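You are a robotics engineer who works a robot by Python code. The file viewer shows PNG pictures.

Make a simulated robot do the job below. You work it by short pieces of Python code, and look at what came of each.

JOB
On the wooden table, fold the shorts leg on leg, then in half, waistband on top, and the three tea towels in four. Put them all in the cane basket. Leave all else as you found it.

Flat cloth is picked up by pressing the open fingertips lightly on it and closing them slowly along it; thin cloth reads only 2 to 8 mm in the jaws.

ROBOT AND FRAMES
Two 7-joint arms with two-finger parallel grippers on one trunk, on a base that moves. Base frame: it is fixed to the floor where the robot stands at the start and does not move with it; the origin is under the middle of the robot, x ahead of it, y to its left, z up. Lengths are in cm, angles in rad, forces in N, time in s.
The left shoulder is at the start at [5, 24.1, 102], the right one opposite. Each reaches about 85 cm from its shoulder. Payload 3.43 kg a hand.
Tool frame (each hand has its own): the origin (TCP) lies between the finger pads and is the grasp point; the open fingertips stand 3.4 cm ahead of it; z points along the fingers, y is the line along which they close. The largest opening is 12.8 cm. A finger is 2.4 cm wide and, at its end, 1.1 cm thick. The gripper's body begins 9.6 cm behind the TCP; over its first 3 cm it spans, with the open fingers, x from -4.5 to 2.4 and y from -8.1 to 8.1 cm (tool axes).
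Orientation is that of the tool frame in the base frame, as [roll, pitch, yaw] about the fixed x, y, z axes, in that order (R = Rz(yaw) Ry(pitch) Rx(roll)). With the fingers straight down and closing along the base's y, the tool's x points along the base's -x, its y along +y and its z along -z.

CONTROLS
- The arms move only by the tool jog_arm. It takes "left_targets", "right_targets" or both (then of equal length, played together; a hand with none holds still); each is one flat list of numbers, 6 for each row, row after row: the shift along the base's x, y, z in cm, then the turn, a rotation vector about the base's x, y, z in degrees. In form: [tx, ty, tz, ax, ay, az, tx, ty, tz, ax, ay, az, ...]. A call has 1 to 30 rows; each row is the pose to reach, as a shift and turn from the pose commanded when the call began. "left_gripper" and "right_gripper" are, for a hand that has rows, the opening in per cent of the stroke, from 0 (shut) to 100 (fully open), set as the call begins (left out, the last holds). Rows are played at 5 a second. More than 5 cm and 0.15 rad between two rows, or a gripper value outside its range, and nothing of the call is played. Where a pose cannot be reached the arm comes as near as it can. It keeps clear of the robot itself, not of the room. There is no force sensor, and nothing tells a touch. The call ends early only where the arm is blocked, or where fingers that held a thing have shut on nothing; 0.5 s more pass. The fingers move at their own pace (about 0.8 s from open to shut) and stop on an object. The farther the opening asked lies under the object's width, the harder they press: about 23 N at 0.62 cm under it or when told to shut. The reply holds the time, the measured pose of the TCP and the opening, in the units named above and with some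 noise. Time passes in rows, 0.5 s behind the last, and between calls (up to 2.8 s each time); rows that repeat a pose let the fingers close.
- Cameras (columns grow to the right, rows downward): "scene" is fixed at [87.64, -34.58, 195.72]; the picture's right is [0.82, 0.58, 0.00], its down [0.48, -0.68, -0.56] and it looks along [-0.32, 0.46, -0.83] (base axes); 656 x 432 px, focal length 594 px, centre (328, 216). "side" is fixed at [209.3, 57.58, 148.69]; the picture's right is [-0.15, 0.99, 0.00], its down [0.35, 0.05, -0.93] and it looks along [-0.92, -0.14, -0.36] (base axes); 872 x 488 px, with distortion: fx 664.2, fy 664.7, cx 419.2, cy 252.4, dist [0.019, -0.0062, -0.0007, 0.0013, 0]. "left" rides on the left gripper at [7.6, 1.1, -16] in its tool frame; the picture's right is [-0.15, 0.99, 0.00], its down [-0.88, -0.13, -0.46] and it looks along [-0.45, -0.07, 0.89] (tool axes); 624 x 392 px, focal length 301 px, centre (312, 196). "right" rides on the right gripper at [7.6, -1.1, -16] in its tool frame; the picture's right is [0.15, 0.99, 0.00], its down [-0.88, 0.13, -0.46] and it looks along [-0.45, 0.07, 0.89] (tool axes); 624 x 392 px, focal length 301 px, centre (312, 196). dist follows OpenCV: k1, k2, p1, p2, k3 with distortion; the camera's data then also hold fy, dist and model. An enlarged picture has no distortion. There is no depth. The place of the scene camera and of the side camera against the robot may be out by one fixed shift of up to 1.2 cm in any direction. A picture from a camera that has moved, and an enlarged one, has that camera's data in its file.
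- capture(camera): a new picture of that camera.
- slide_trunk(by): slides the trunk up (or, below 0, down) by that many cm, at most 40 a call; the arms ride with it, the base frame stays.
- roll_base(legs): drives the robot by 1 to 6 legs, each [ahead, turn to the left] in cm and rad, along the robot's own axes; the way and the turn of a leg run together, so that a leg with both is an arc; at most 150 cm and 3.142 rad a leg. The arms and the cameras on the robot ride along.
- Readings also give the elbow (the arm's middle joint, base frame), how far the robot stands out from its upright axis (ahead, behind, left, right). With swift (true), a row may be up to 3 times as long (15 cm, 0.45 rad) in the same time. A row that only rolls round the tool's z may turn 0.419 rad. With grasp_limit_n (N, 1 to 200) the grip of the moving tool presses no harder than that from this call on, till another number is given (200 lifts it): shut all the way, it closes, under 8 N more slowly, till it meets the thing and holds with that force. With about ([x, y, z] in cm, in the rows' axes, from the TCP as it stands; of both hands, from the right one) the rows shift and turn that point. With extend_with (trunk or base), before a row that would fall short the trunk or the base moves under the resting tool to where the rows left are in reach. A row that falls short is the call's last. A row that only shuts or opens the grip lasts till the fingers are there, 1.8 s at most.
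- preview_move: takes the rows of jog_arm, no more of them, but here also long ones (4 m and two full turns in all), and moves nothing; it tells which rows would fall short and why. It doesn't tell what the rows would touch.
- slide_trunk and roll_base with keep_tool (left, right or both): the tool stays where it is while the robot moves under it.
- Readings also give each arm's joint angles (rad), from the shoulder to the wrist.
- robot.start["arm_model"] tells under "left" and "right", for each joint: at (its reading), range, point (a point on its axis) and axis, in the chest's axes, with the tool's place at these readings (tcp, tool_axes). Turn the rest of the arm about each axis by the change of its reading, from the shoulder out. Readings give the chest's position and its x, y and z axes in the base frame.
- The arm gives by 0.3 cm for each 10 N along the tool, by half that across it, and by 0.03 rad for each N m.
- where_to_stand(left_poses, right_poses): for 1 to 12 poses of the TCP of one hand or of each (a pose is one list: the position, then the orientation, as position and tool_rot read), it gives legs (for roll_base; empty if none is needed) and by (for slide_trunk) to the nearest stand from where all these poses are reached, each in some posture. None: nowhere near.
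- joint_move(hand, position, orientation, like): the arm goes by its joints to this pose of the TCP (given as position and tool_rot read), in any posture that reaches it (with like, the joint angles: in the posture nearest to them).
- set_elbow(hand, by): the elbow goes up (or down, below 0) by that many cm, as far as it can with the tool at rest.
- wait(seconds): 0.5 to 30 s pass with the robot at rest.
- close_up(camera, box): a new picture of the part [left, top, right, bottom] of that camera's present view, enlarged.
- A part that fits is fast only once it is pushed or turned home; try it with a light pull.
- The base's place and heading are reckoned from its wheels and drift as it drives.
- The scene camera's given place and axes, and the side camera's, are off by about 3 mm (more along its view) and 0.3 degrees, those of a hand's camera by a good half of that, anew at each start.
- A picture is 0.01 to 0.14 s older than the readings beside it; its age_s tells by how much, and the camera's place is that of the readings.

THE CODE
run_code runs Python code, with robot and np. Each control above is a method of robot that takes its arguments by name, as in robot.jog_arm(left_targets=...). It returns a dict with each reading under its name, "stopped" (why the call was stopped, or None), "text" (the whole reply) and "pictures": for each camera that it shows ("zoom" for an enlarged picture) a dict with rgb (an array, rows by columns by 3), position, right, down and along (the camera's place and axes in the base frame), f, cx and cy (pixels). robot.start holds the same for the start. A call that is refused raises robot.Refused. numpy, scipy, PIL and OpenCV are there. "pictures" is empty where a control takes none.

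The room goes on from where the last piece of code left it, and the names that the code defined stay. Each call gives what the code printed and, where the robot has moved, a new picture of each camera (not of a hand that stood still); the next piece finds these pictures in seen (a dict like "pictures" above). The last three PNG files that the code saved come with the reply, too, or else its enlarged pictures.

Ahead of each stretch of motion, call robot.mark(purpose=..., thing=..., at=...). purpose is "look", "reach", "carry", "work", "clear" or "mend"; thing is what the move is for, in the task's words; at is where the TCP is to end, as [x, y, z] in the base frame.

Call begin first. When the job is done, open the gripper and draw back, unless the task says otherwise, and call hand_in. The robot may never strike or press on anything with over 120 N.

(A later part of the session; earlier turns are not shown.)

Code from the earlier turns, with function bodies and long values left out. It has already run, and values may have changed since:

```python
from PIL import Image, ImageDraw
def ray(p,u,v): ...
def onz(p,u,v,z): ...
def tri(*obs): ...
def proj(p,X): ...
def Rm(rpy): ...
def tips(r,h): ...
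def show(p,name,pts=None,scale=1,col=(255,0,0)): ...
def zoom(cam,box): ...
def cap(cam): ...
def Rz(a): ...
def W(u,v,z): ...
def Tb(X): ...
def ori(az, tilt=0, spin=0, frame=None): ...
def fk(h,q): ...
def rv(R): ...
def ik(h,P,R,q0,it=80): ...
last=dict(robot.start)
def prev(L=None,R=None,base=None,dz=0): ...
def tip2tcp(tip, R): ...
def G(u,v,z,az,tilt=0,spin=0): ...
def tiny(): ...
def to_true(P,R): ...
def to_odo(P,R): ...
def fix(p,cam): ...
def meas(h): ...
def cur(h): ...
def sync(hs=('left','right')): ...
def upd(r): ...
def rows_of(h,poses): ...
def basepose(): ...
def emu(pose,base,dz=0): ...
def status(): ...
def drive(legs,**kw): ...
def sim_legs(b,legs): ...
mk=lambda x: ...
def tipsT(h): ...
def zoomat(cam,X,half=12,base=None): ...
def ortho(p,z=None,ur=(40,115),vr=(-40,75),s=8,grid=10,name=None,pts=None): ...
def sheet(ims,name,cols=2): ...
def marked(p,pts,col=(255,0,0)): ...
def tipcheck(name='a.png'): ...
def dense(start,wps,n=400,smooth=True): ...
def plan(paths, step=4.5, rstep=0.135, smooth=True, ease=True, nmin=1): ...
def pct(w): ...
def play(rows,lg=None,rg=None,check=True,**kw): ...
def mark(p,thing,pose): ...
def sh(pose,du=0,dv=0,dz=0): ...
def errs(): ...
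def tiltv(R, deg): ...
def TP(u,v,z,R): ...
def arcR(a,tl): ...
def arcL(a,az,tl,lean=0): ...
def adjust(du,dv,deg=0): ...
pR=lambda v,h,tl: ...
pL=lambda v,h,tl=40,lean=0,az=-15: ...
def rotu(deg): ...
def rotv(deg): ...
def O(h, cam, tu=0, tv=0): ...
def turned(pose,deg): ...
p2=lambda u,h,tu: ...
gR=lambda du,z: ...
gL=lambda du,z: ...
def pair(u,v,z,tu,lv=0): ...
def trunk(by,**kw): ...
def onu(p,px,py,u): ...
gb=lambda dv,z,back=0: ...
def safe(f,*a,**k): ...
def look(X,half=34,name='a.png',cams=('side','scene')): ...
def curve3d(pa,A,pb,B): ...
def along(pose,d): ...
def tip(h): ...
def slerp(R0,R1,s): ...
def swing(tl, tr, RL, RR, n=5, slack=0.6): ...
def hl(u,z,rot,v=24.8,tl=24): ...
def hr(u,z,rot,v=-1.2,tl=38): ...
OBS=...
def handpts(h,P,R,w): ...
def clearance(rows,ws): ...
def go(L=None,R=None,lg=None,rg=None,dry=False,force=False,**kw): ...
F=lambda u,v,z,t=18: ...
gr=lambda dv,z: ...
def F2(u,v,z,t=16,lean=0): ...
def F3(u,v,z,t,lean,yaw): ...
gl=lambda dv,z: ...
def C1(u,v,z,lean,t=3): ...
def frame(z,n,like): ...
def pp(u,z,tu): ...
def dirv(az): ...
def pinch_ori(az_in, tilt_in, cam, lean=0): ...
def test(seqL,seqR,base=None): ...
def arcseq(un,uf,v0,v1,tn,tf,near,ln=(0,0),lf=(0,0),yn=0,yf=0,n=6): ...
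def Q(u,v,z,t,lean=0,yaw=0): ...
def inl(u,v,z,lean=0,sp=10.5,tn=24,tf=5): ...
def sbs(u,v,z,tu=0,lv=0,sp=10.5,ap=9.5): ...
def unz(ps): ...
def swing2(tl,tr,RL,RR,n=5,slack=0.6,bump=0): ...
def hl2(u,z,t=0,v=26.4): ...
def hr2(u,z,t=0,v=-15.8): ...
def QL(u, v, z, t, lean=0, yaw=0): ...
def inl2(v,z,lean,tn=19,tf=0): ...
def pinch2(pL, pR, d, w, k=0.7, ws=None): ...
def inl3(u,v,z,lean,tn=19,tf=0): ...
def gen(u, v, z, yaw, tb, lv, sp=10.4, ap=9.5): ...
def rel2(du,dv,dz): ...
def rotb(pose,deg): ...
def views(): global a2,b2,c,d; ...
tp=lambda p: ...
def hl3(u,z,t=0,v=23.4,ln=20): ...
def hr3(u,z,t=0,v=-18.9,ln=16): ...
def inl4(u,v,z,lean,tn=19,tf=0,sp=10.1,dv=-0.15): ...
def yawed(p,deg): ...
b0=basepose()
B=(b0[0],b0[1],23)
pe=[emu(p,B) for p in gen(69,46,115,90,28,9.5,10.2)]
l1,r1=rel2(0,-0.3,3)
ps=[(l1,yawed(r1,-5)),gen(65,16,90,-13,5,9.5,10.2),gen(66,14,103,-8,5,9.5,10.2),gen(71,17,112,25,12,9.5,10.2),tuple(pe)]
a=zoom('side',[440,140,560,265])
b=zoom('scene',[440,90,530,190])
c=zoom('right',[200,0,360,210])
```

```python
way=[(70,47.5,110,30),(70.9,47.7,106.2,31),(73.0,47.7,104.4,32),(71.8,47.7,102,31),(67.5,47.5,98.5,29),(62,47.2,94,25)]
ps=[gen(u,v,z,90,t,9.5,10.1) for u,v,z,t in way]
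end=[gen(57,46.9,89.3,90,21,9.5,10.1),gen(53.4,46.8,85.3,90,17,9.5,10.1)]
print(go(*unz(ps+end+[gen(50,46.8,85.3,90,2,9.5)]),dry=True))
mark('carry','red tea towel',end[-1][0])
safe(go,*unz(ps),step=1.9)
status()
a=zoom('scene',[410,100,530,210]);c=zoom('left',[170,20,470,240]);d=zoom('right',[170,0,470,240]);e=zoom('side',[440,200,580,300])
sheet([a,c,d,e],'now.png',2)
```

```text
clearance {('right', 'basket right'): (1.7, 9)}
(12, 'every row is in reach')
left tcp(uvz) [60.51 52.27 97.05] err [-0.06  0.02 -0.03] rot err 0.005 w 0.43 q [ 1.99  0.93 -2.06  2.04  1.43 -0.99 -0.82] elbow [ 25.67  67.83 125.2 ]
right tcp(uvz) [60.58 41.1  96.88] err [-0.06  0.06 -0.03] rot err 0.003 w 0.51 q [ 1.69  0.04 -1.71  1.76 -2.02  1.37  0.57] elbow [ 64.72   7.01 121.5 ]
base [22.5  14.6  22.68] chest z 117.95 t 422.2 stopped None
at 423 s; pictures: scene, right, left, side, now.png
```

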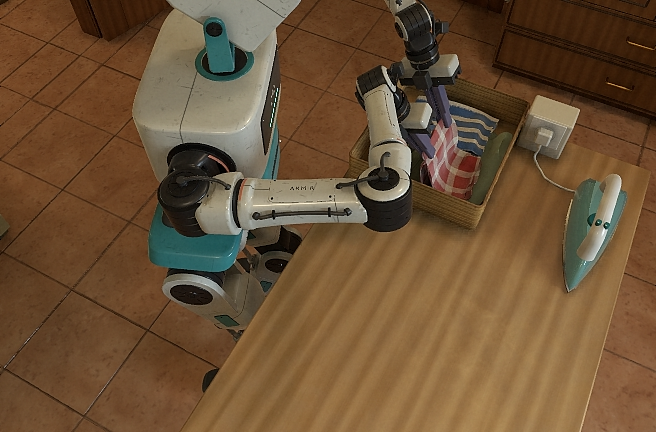

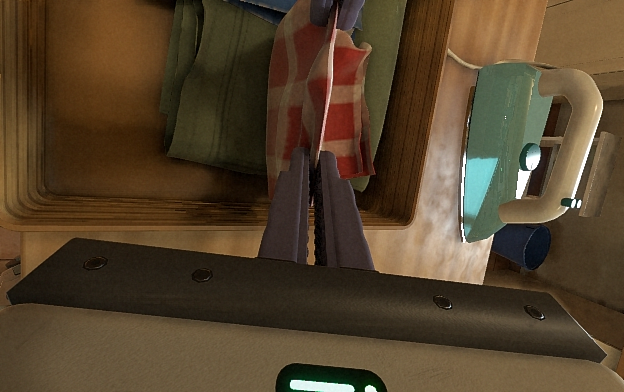

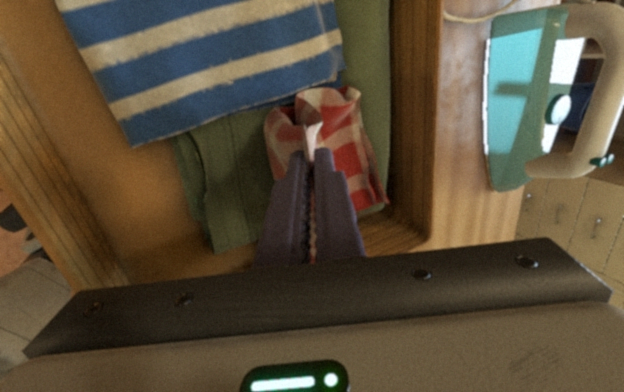

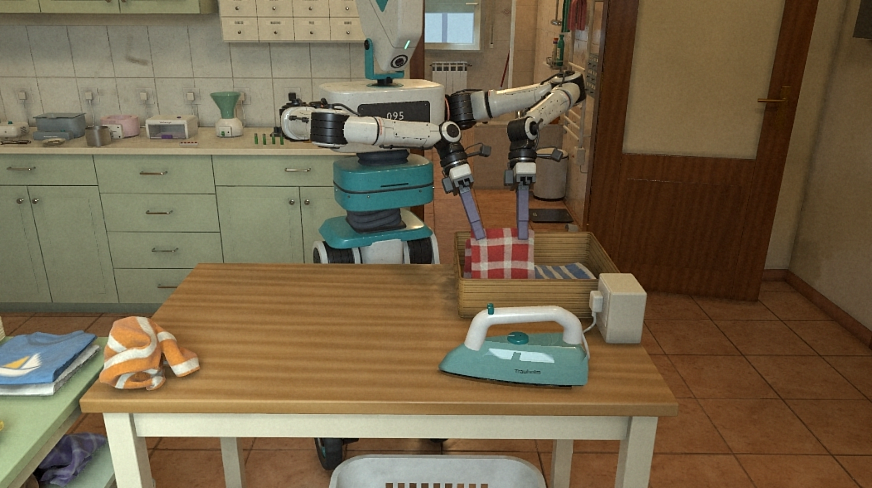

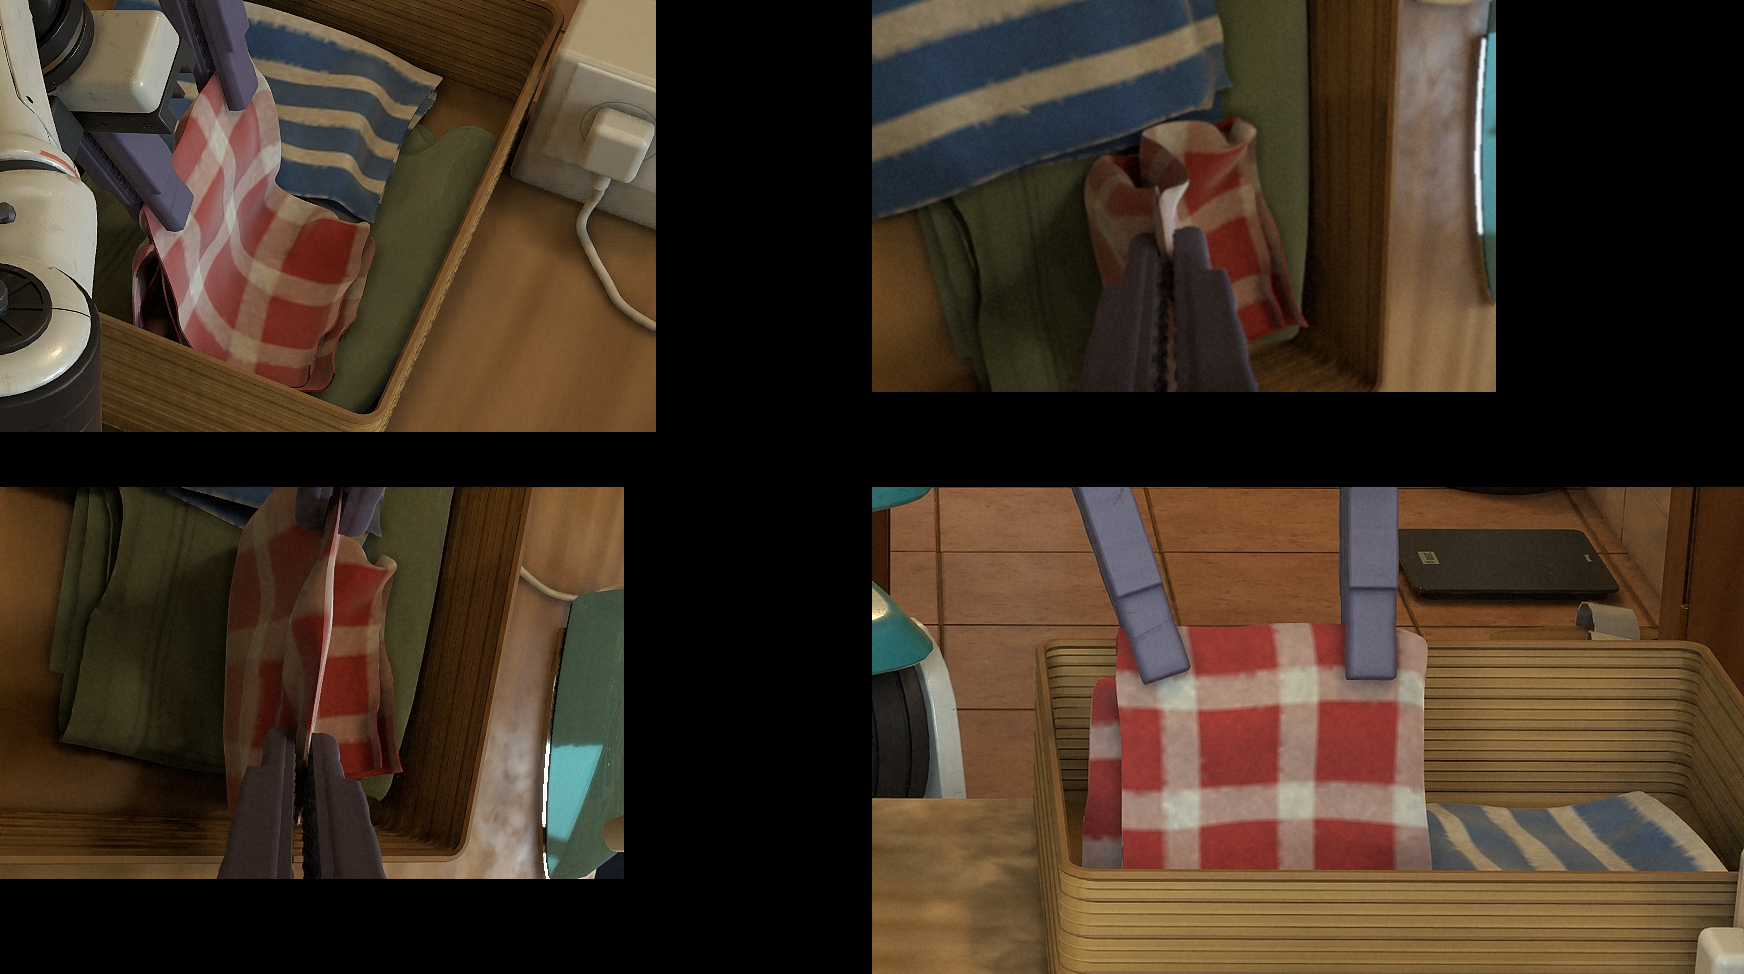

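```python
end=[gen(56.5,47.1,89.5,90,21,9.5,10.1),gen(52.9,47.0,85.3,90,16,9.5,10.1)]
safe(go,*unz(end),step=2.0)
d0=zoom('right',[150,0,600,280]);c0=cap('left');e0=zoom('side',[440,200,580,300])
mark('clear','red tea towel',gen(56,44,100,90,10,9.5)[0])
p=gen(52.5,47,85.3,90,12,9.5,10.1)
safe(go,[p[0]],[p[1]],lg=2.6,rg=2.6,nmin=2,ease=False)
go(*unz([gen(49.8,47,85.2,90,2,9.5,10.1),gen(50.3,46.8,91,90,3,9.5,10.3),gen(56,45,100,90,10,9.5,11.5)]),step=3)
status()
a=zoom('scene',[380,80,530,220]);c=cap('left');d=cap('right');e=zoom('side',[450,200,630,310])
sheet([d0,e0,a,e,c,d],'now.png',2)
```

```text
clearance {('right', 'basket right'): (1.9, 0)}
clearance {('left', 'basket near'): (1.6, 1), ('right', 'basket near'): (1.6, 1)}
left tcp(uvz) [ 55.41  50.75 103.41] err [0.   0.   0.06] rot err 0.005 w 2.63 q [ 2.1   0.89 -1.93  1.99  1.79 -1.36 -0.93] elbow [ 25.93  66.88 128.  ]
right tcp(uvz) [ 55.4   38.08 103.19] err [-0.05 -0.06  0.02] rot err 0.004 w 2.61 q [ 1.74  0.14 -1.49  1.86 -1.71  1.43  0.54] elbow [ 65.65   3.83 123.1 ]
base [22.5 14.6 22.8] chest z 117.92 t 428.0 stopped None
at 428 s; pictures: scene, right, left, side, now.png
```

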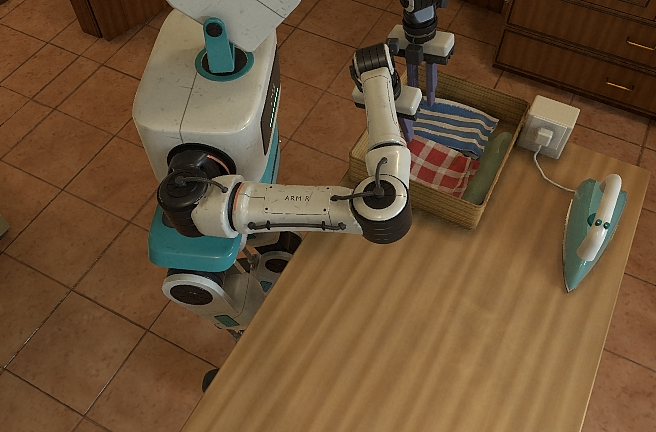

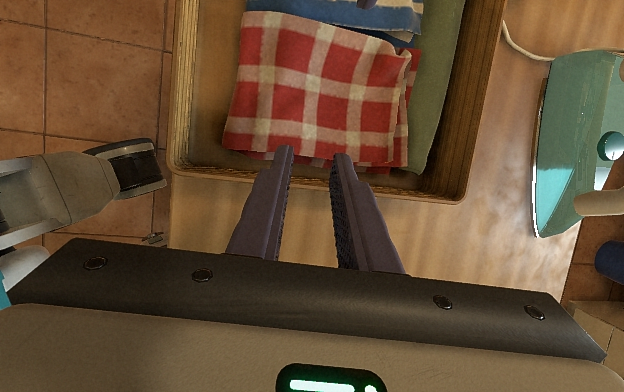

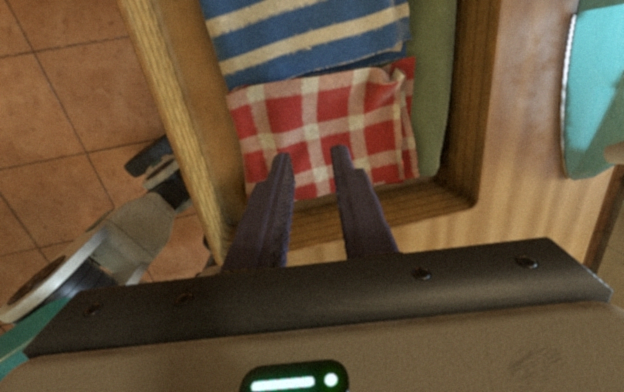

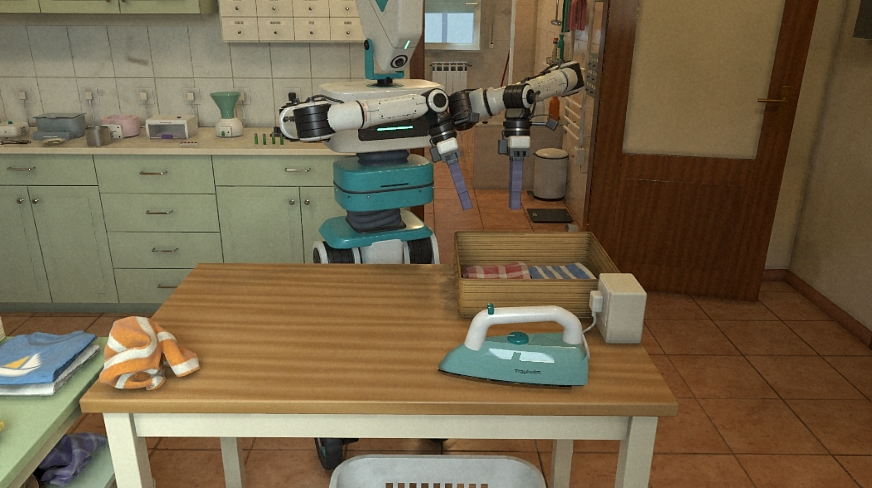

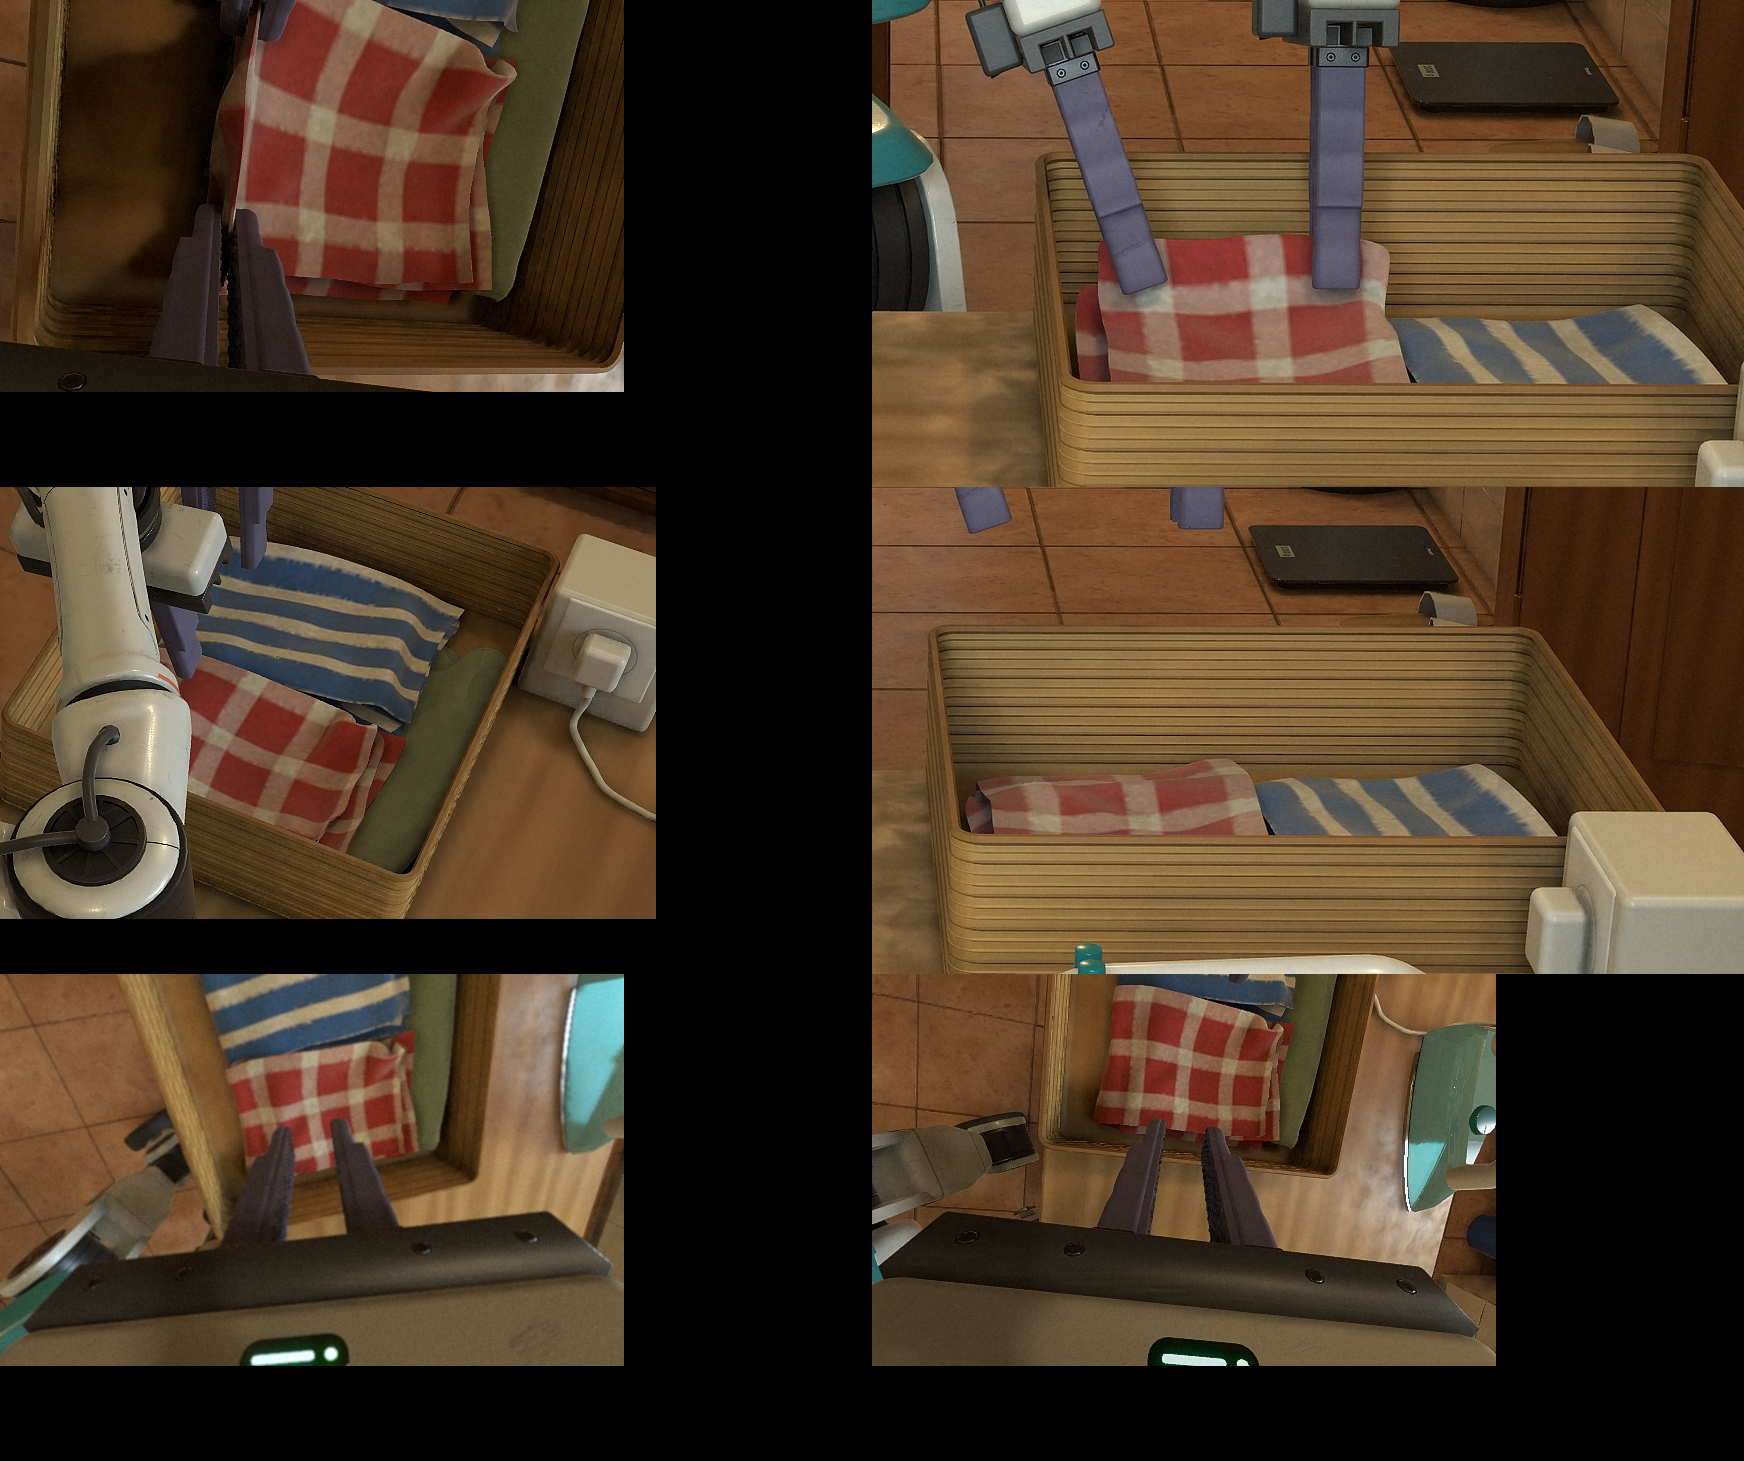

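```python
status()
s0=cap('scene');sd=cap('side')
z1=zoom('side',[90,305,210,400])
Image.fromarray(z1['rgb']).save('a.png')
sheet([s0,sd],'b.png',1)
rr=cap('right');ll=cap('left')
sheet([ll,rr],'c.png',1)
print(z1['rgb'].shape)
```

```text
left tcp(uvz) [ 55.41  50.75 103.41] err [0.   0.   0.06] rot err 0.005 w 2.63 q [ 2.1   0.89 -1.93  1.99  1.79 -1.36 -0.93] elbow [ 25.93  66.88 128.  ]
right tcp(uvz) [ 55.4   38.08 103.19] err [-0.05 -0.06  0.02] rot err 0.004 w 2.61 q [ 1.74  0.14 -1.49  1.86 -1.71  1.43  0.54] elbow [ 65.65   3.83 123.1 ]
base [22.5 14.6 22.8] chest z 117.92 t 428.0 stopped None
(487, 872, 3)
at 428 s; pictures: a.png, b.png, c.png
```

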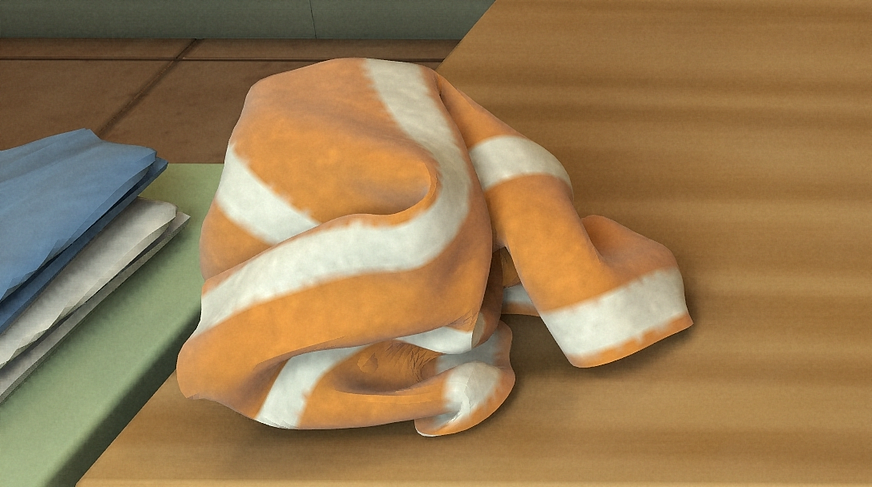

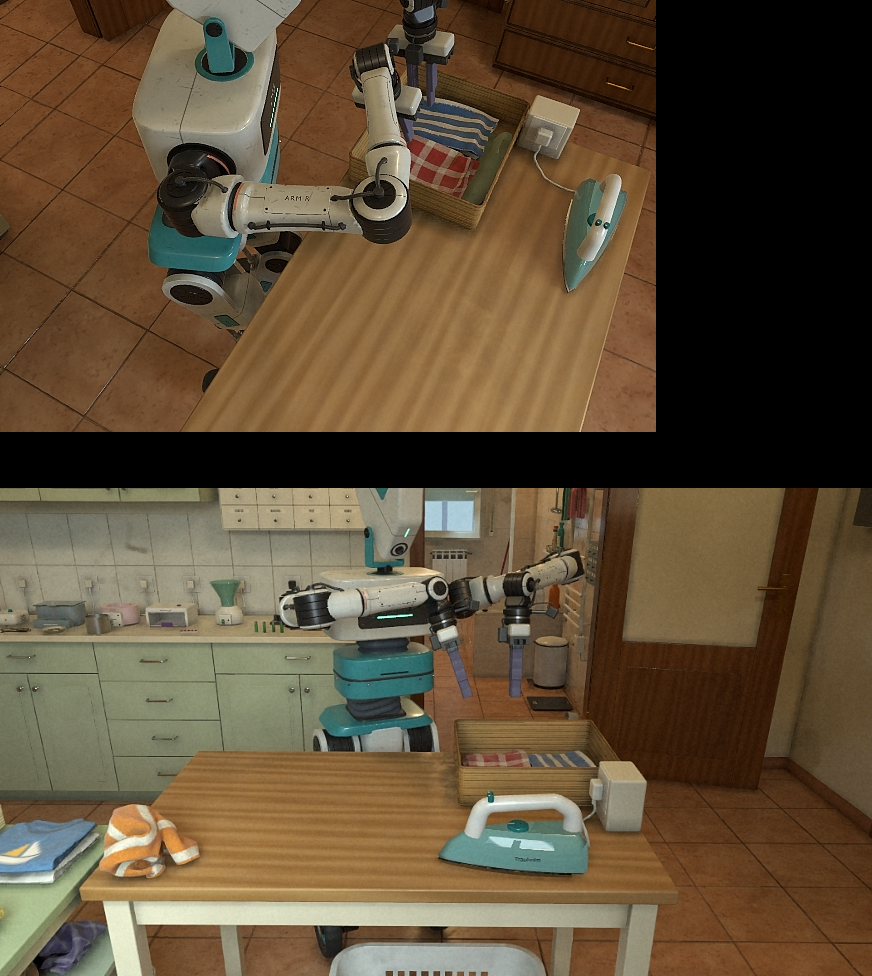

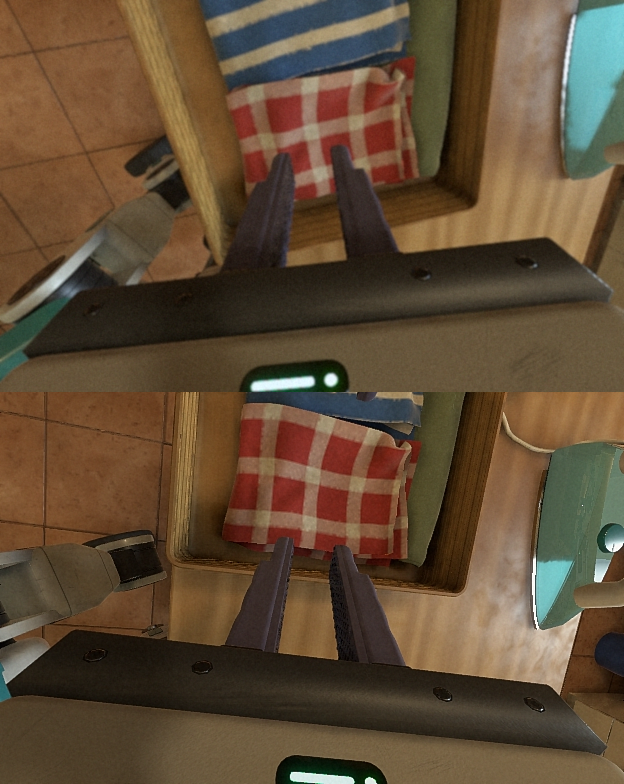

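```python
for nm,px in(('corner',(692,322)),('hem end',(575,365)),('back',(670,255)),('back2',(595,215)),('front blob',(420,433))):
    print(nm,[Tb(onz(z1,*px,z)).round(1) for z in(80,81,82,83,84)])
z2=zoom('side',[160,335,210,385]);Image.fromarray(z2['rgb']).save('a.png')
print(OBS)
print(Tb(sd['position']))
```

```text
corner [array([ 99.9, -16. ,  80. ]), array([101.6, -15.3,  81. ]), array([103.2, -14.6,  82. ]), array([104.9, -14. ,  83. ]), array([106.6, -13.3,  84. ])]
hem end [array([103.1, -19.4,  80. ]), array([104.8, -18.7,  81. ]), array([106.4, -17.9,  82. ]), array([108. , -17.2,  83. ]), array([109.6, -16.5,  84. ])]
back [array([ 94.8, -18.5,  80. ]), array([ 96.5, -17.8,  81. ]), array([ 98.2, -17.1,  82. ]), array([100. , -16.4,  83. ]), array([101.7, -15.7,  84. ])]
back2 [array([ 91.6, -22.7,  80. ]), array([ 93.4, -22. ,  81. ]), array([ 95.1, -21.2,  82. ]), array([ 96.9, -20.4,  83. ]), array([ 98.7, -19.7,  84. ])]
front blob [array([107.9, -23.4,  80. ]), array([109.5, -22.6,  81. ]), array([111. , -21.8,  82. ]), array([112.6, -21.1,  83. ]), array([114.1, -20.3,  84. ])]
{'basket right': ((44.7, 77.9), (35.8, 36.8), (79, 90)), 'basket left': ((44.7, 77.9), (72.2, 73.2), (79, 90)), 'basket near': ((44.7, 45.7), (35.8, 73.2), (79, 90)), 'basket far': ((76.9, 77.9), (35.8, 73.2), (79, 90)), 'iron': ((95, 109), (30, 62), (79, 96)), 'socket': ((78, 91), (63, 76), (79, 93))}
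[214.96  30.1  149.21]
at 428 s; pictures: a.png
```

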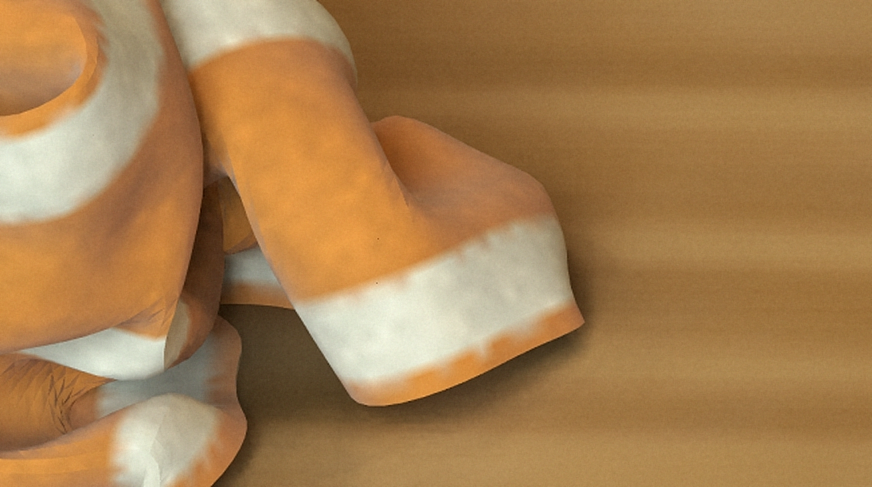

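```python
pA=Q(95,-12.5,92,28,-8)
mid=TP(72,18,103,slerp(cur('right')[1],pA[1],0.5))
print(prev(None,[mid,pA]))
go(None,[mid,pA],dry=True)
```

```text
every row is in reach
at 428 s; pictures: scene, side
```

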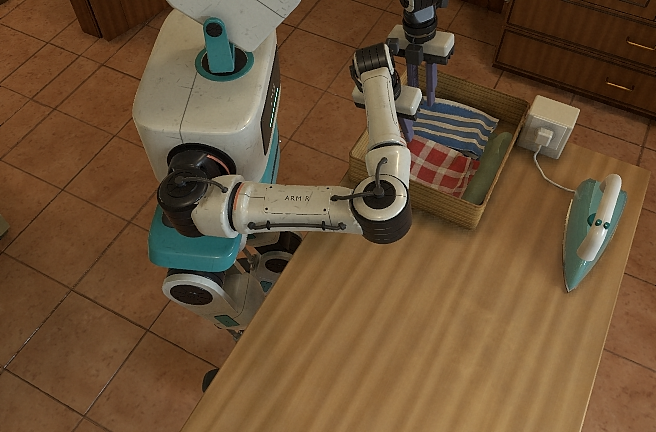

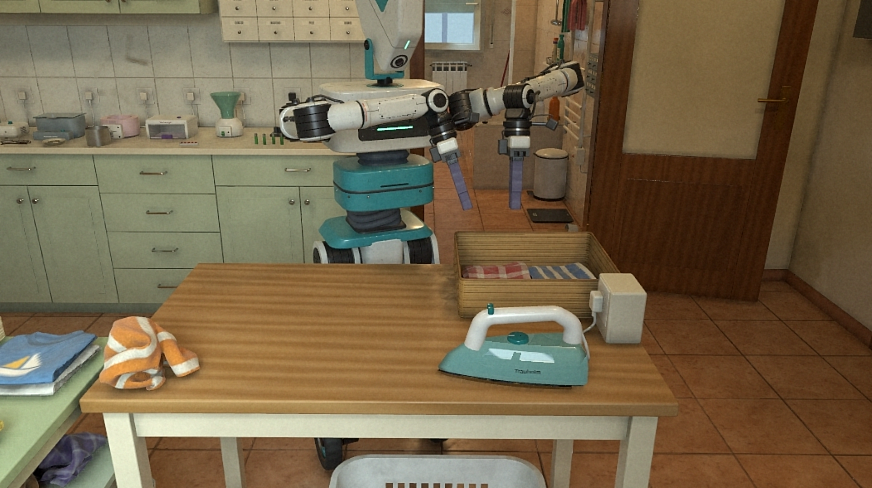

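```python
mark('reach','orange tea towel',pA)
safe(go,None,[mid,pA],rg=5.3)
status()
r1=cap('right');r2=zoom('right',[220,20,480,230]);z1=zoom('side',[90,285,240,400])
sheet([r1,r2,z1],'now.png',2)
```

```text
left tcp(uvz) [ 55.4   50.75 103.36] err [-0.01 -0.    0.01] rot err 0.006 w 2.63 q [ 2.1   0.89 -1.93  1.99  1.79 -1.36 -0.93] elbow [ 25.95  66.98 128.  ]
right tcp(uvz) [ 93.39 -12.08  94.96] err [-0.01 -0.   -0.01] rot err 0.008 w 5.3 q [ 1.54  1.25 -1.61  1.57 -2.01  1.24  0.78] elbow [ 58.66 -27.67 117.6 ]
base [22.5  14.6  22.68] chest z 117.95 t 431.7 stopped None
at 432 s; pictures: scene, right, side, now.png
```

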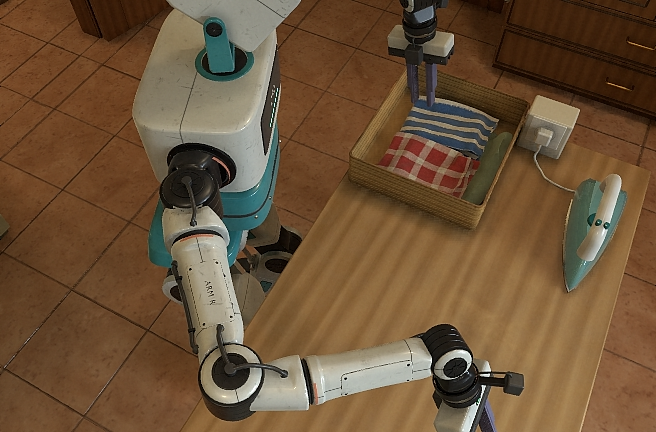

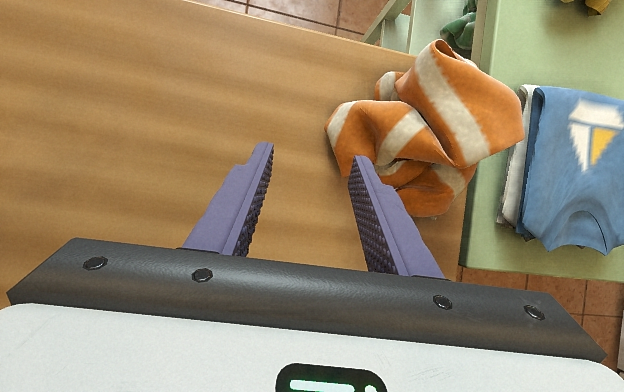

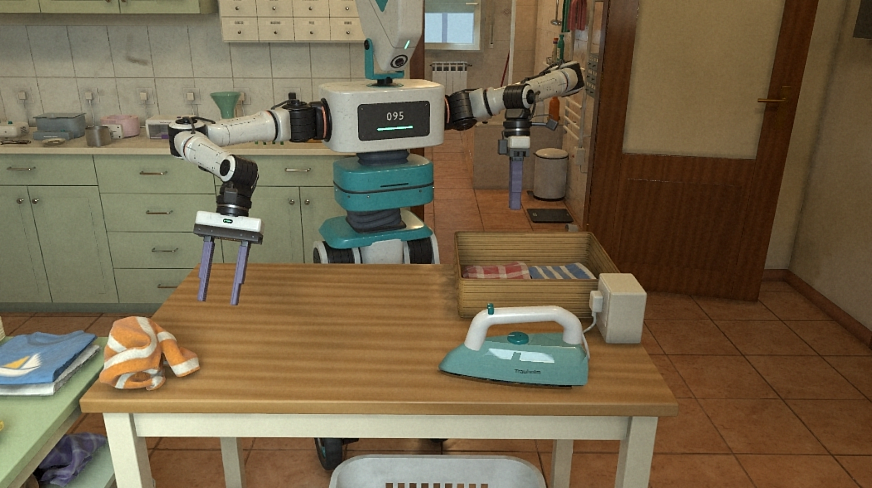

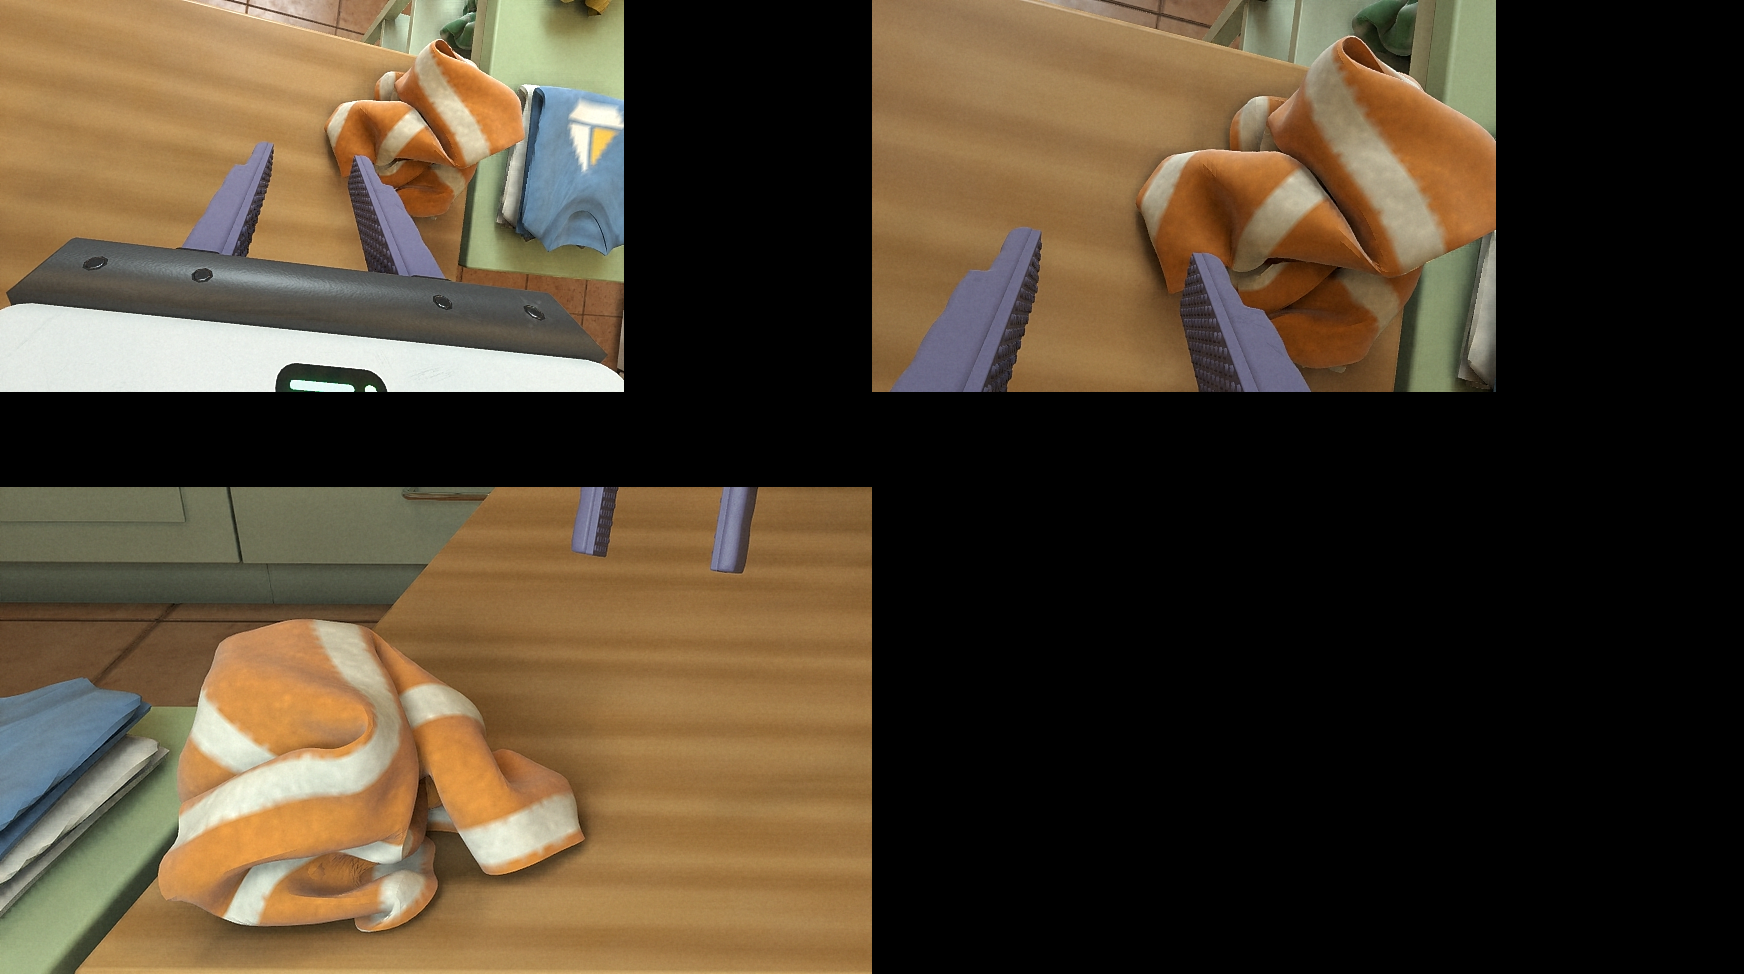

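```python
r3=zoom('right',[305,85,455,200]);z3=zoom('side',[150,325,220,385])
def up(p,k=2):
    return Image.fromarray(p['rgb']).resize((p['rgb'].shape[1]*k,p['rgb'].shape[0]*k),Image.BICUBIC)
up(r3).save('a.png');Image.fromarray(z3['rgb']).save('b.png')
print(r3['rgb'].shape)
T=tipsT('right');print(Tb(T))
marked(z1,T).save('c.png')
```

```text
(392, 624, 3)
[[ 96.07 -15.02  92.9 ]
 [ 96.07 -16.11  93.05]
 [ 93.95 -15.19  91.79]
 [ 93.95 -16.28  91.93]
 [ 96.03  -9.77  92.18]
 [ 96.02  -8.68  92.03]
 [ 93.91  -9.94  91.07]
 [ 93.9   -8.85  90.92]]
at 432 s; pictures: a.png, b.png, c.png
```

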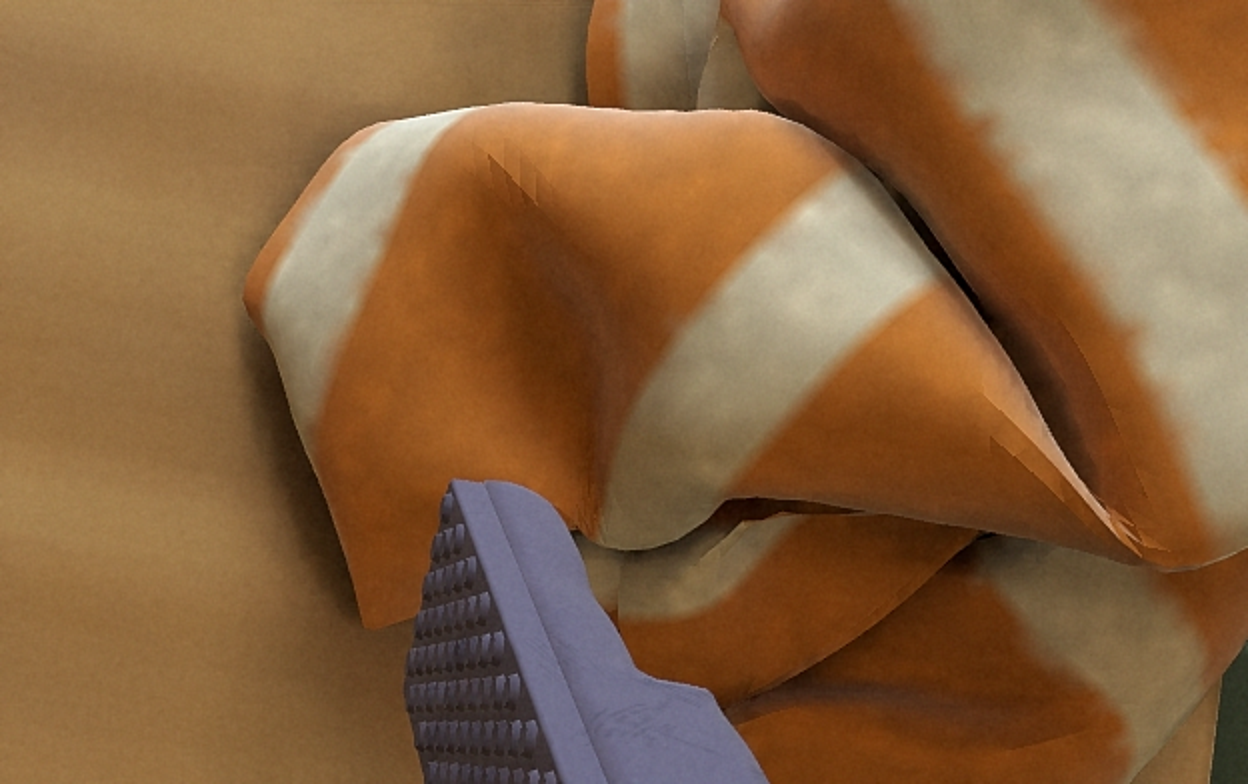

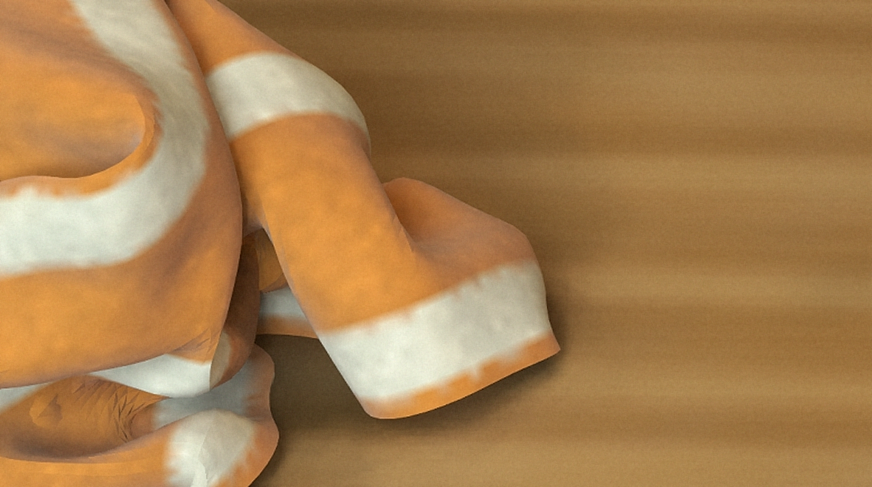

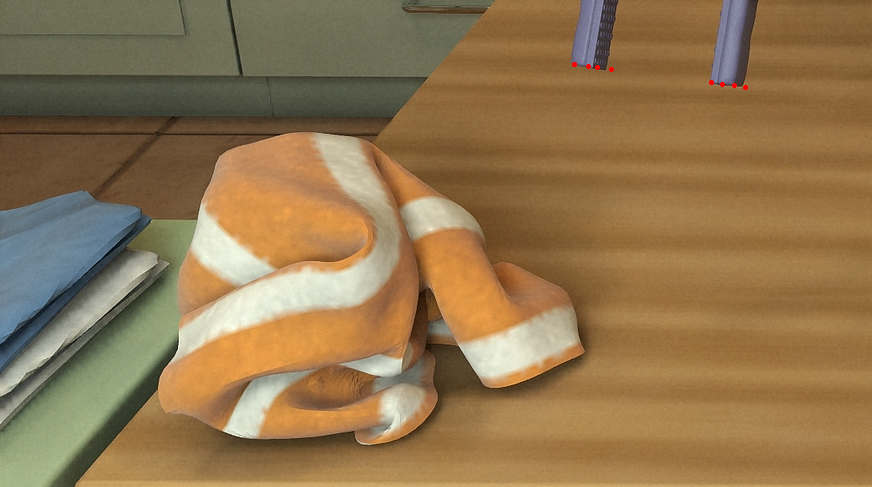

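```python
def T2(a,b,k=2):
    X,e=tri((r3,a[0]/k,a[1]/k),(z3,*b));return Tb(X).round(2),e
print('A',T2((243,300),(560,347)))
print('stripe edge A side',T2((262,320),(552,332)))
print('stripe far side',T2((313,440),(538,262)))
print('B',T2((367,628),(405,178)))
print('C',T2((368,127),(378,417)))
print('stripe C side',T2((478,106),(322,335)))
print('stripe2',T2((840,170),(232,138)),T2((935,283),(205,75)))
print(curve3d(r3,np.array([(243,300),(275,360),(313,440),(340,540),(367,628)])/2,z3,[(560,347),(548,320),(545,285),(535,255),(520,230),(470,205),(420,180),(400,178),(384,186)]).round(2))
print(curve3d(r3,np.array([(243,300),(270,240),(300,195),(340,148),(368,127)])/2,z3,[(560,347),(500,375),(440,405),(385,418),(362,410)]).round(2))
r4=zoom('right',[315,95,385,140]);up(r4).save('a.png')
r5=zoom('right',[360,20,530,130]);up(r5).save('b.png')
r6=zoom('right',[360,130,530,235]);up(r6).save('c.png')
```

```text
A (array([100.66, -15.54,  80.43]), [0.07, 0.07])
stripe edge A side (array([100.34, -15.83,  80.66]), [0.06, 0.06])
stripe far side (array([ 98.44, -16.7 ,  81.51]), [0.06, 0.06])
B (array([ 95.98, -19.26,  82.2 ]), [1.53, 1.53])
C (array([104.07, -18.01,  80.36]), [0.84, 0.84])
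stripe C side (array([103.98, -19.12,  82.5 ]), [0.83, 0.83])
stripe2 (array([102.25, -22.08,  86.98]), [0.09, 0.09]) (array([100.72, -23.2 ,  87.84]), [0.1, 0.1])
[[100.66 -15.54  80.43   0.14]
 [ 99.78 -16.12  80.46   0.  ]
 [ 98.47 -16.71  81.23   0.  ]
 [ 97.02 -17.43  81.     0.  ]
 [ 95.73 -18.14  80.73   0.  ]]
[[100.66 -15.54  80.43   0.14]
 [101.57 -15.7   80.76   0.  ]
 [102.34 -16.07  80.88   0.  ]
 [103.18 -16.59  80.93   0.  ]
 [103.62 -17.02  80.87   0.  ]]
at 432 s; pictures: a.png, b.png, c.png
```

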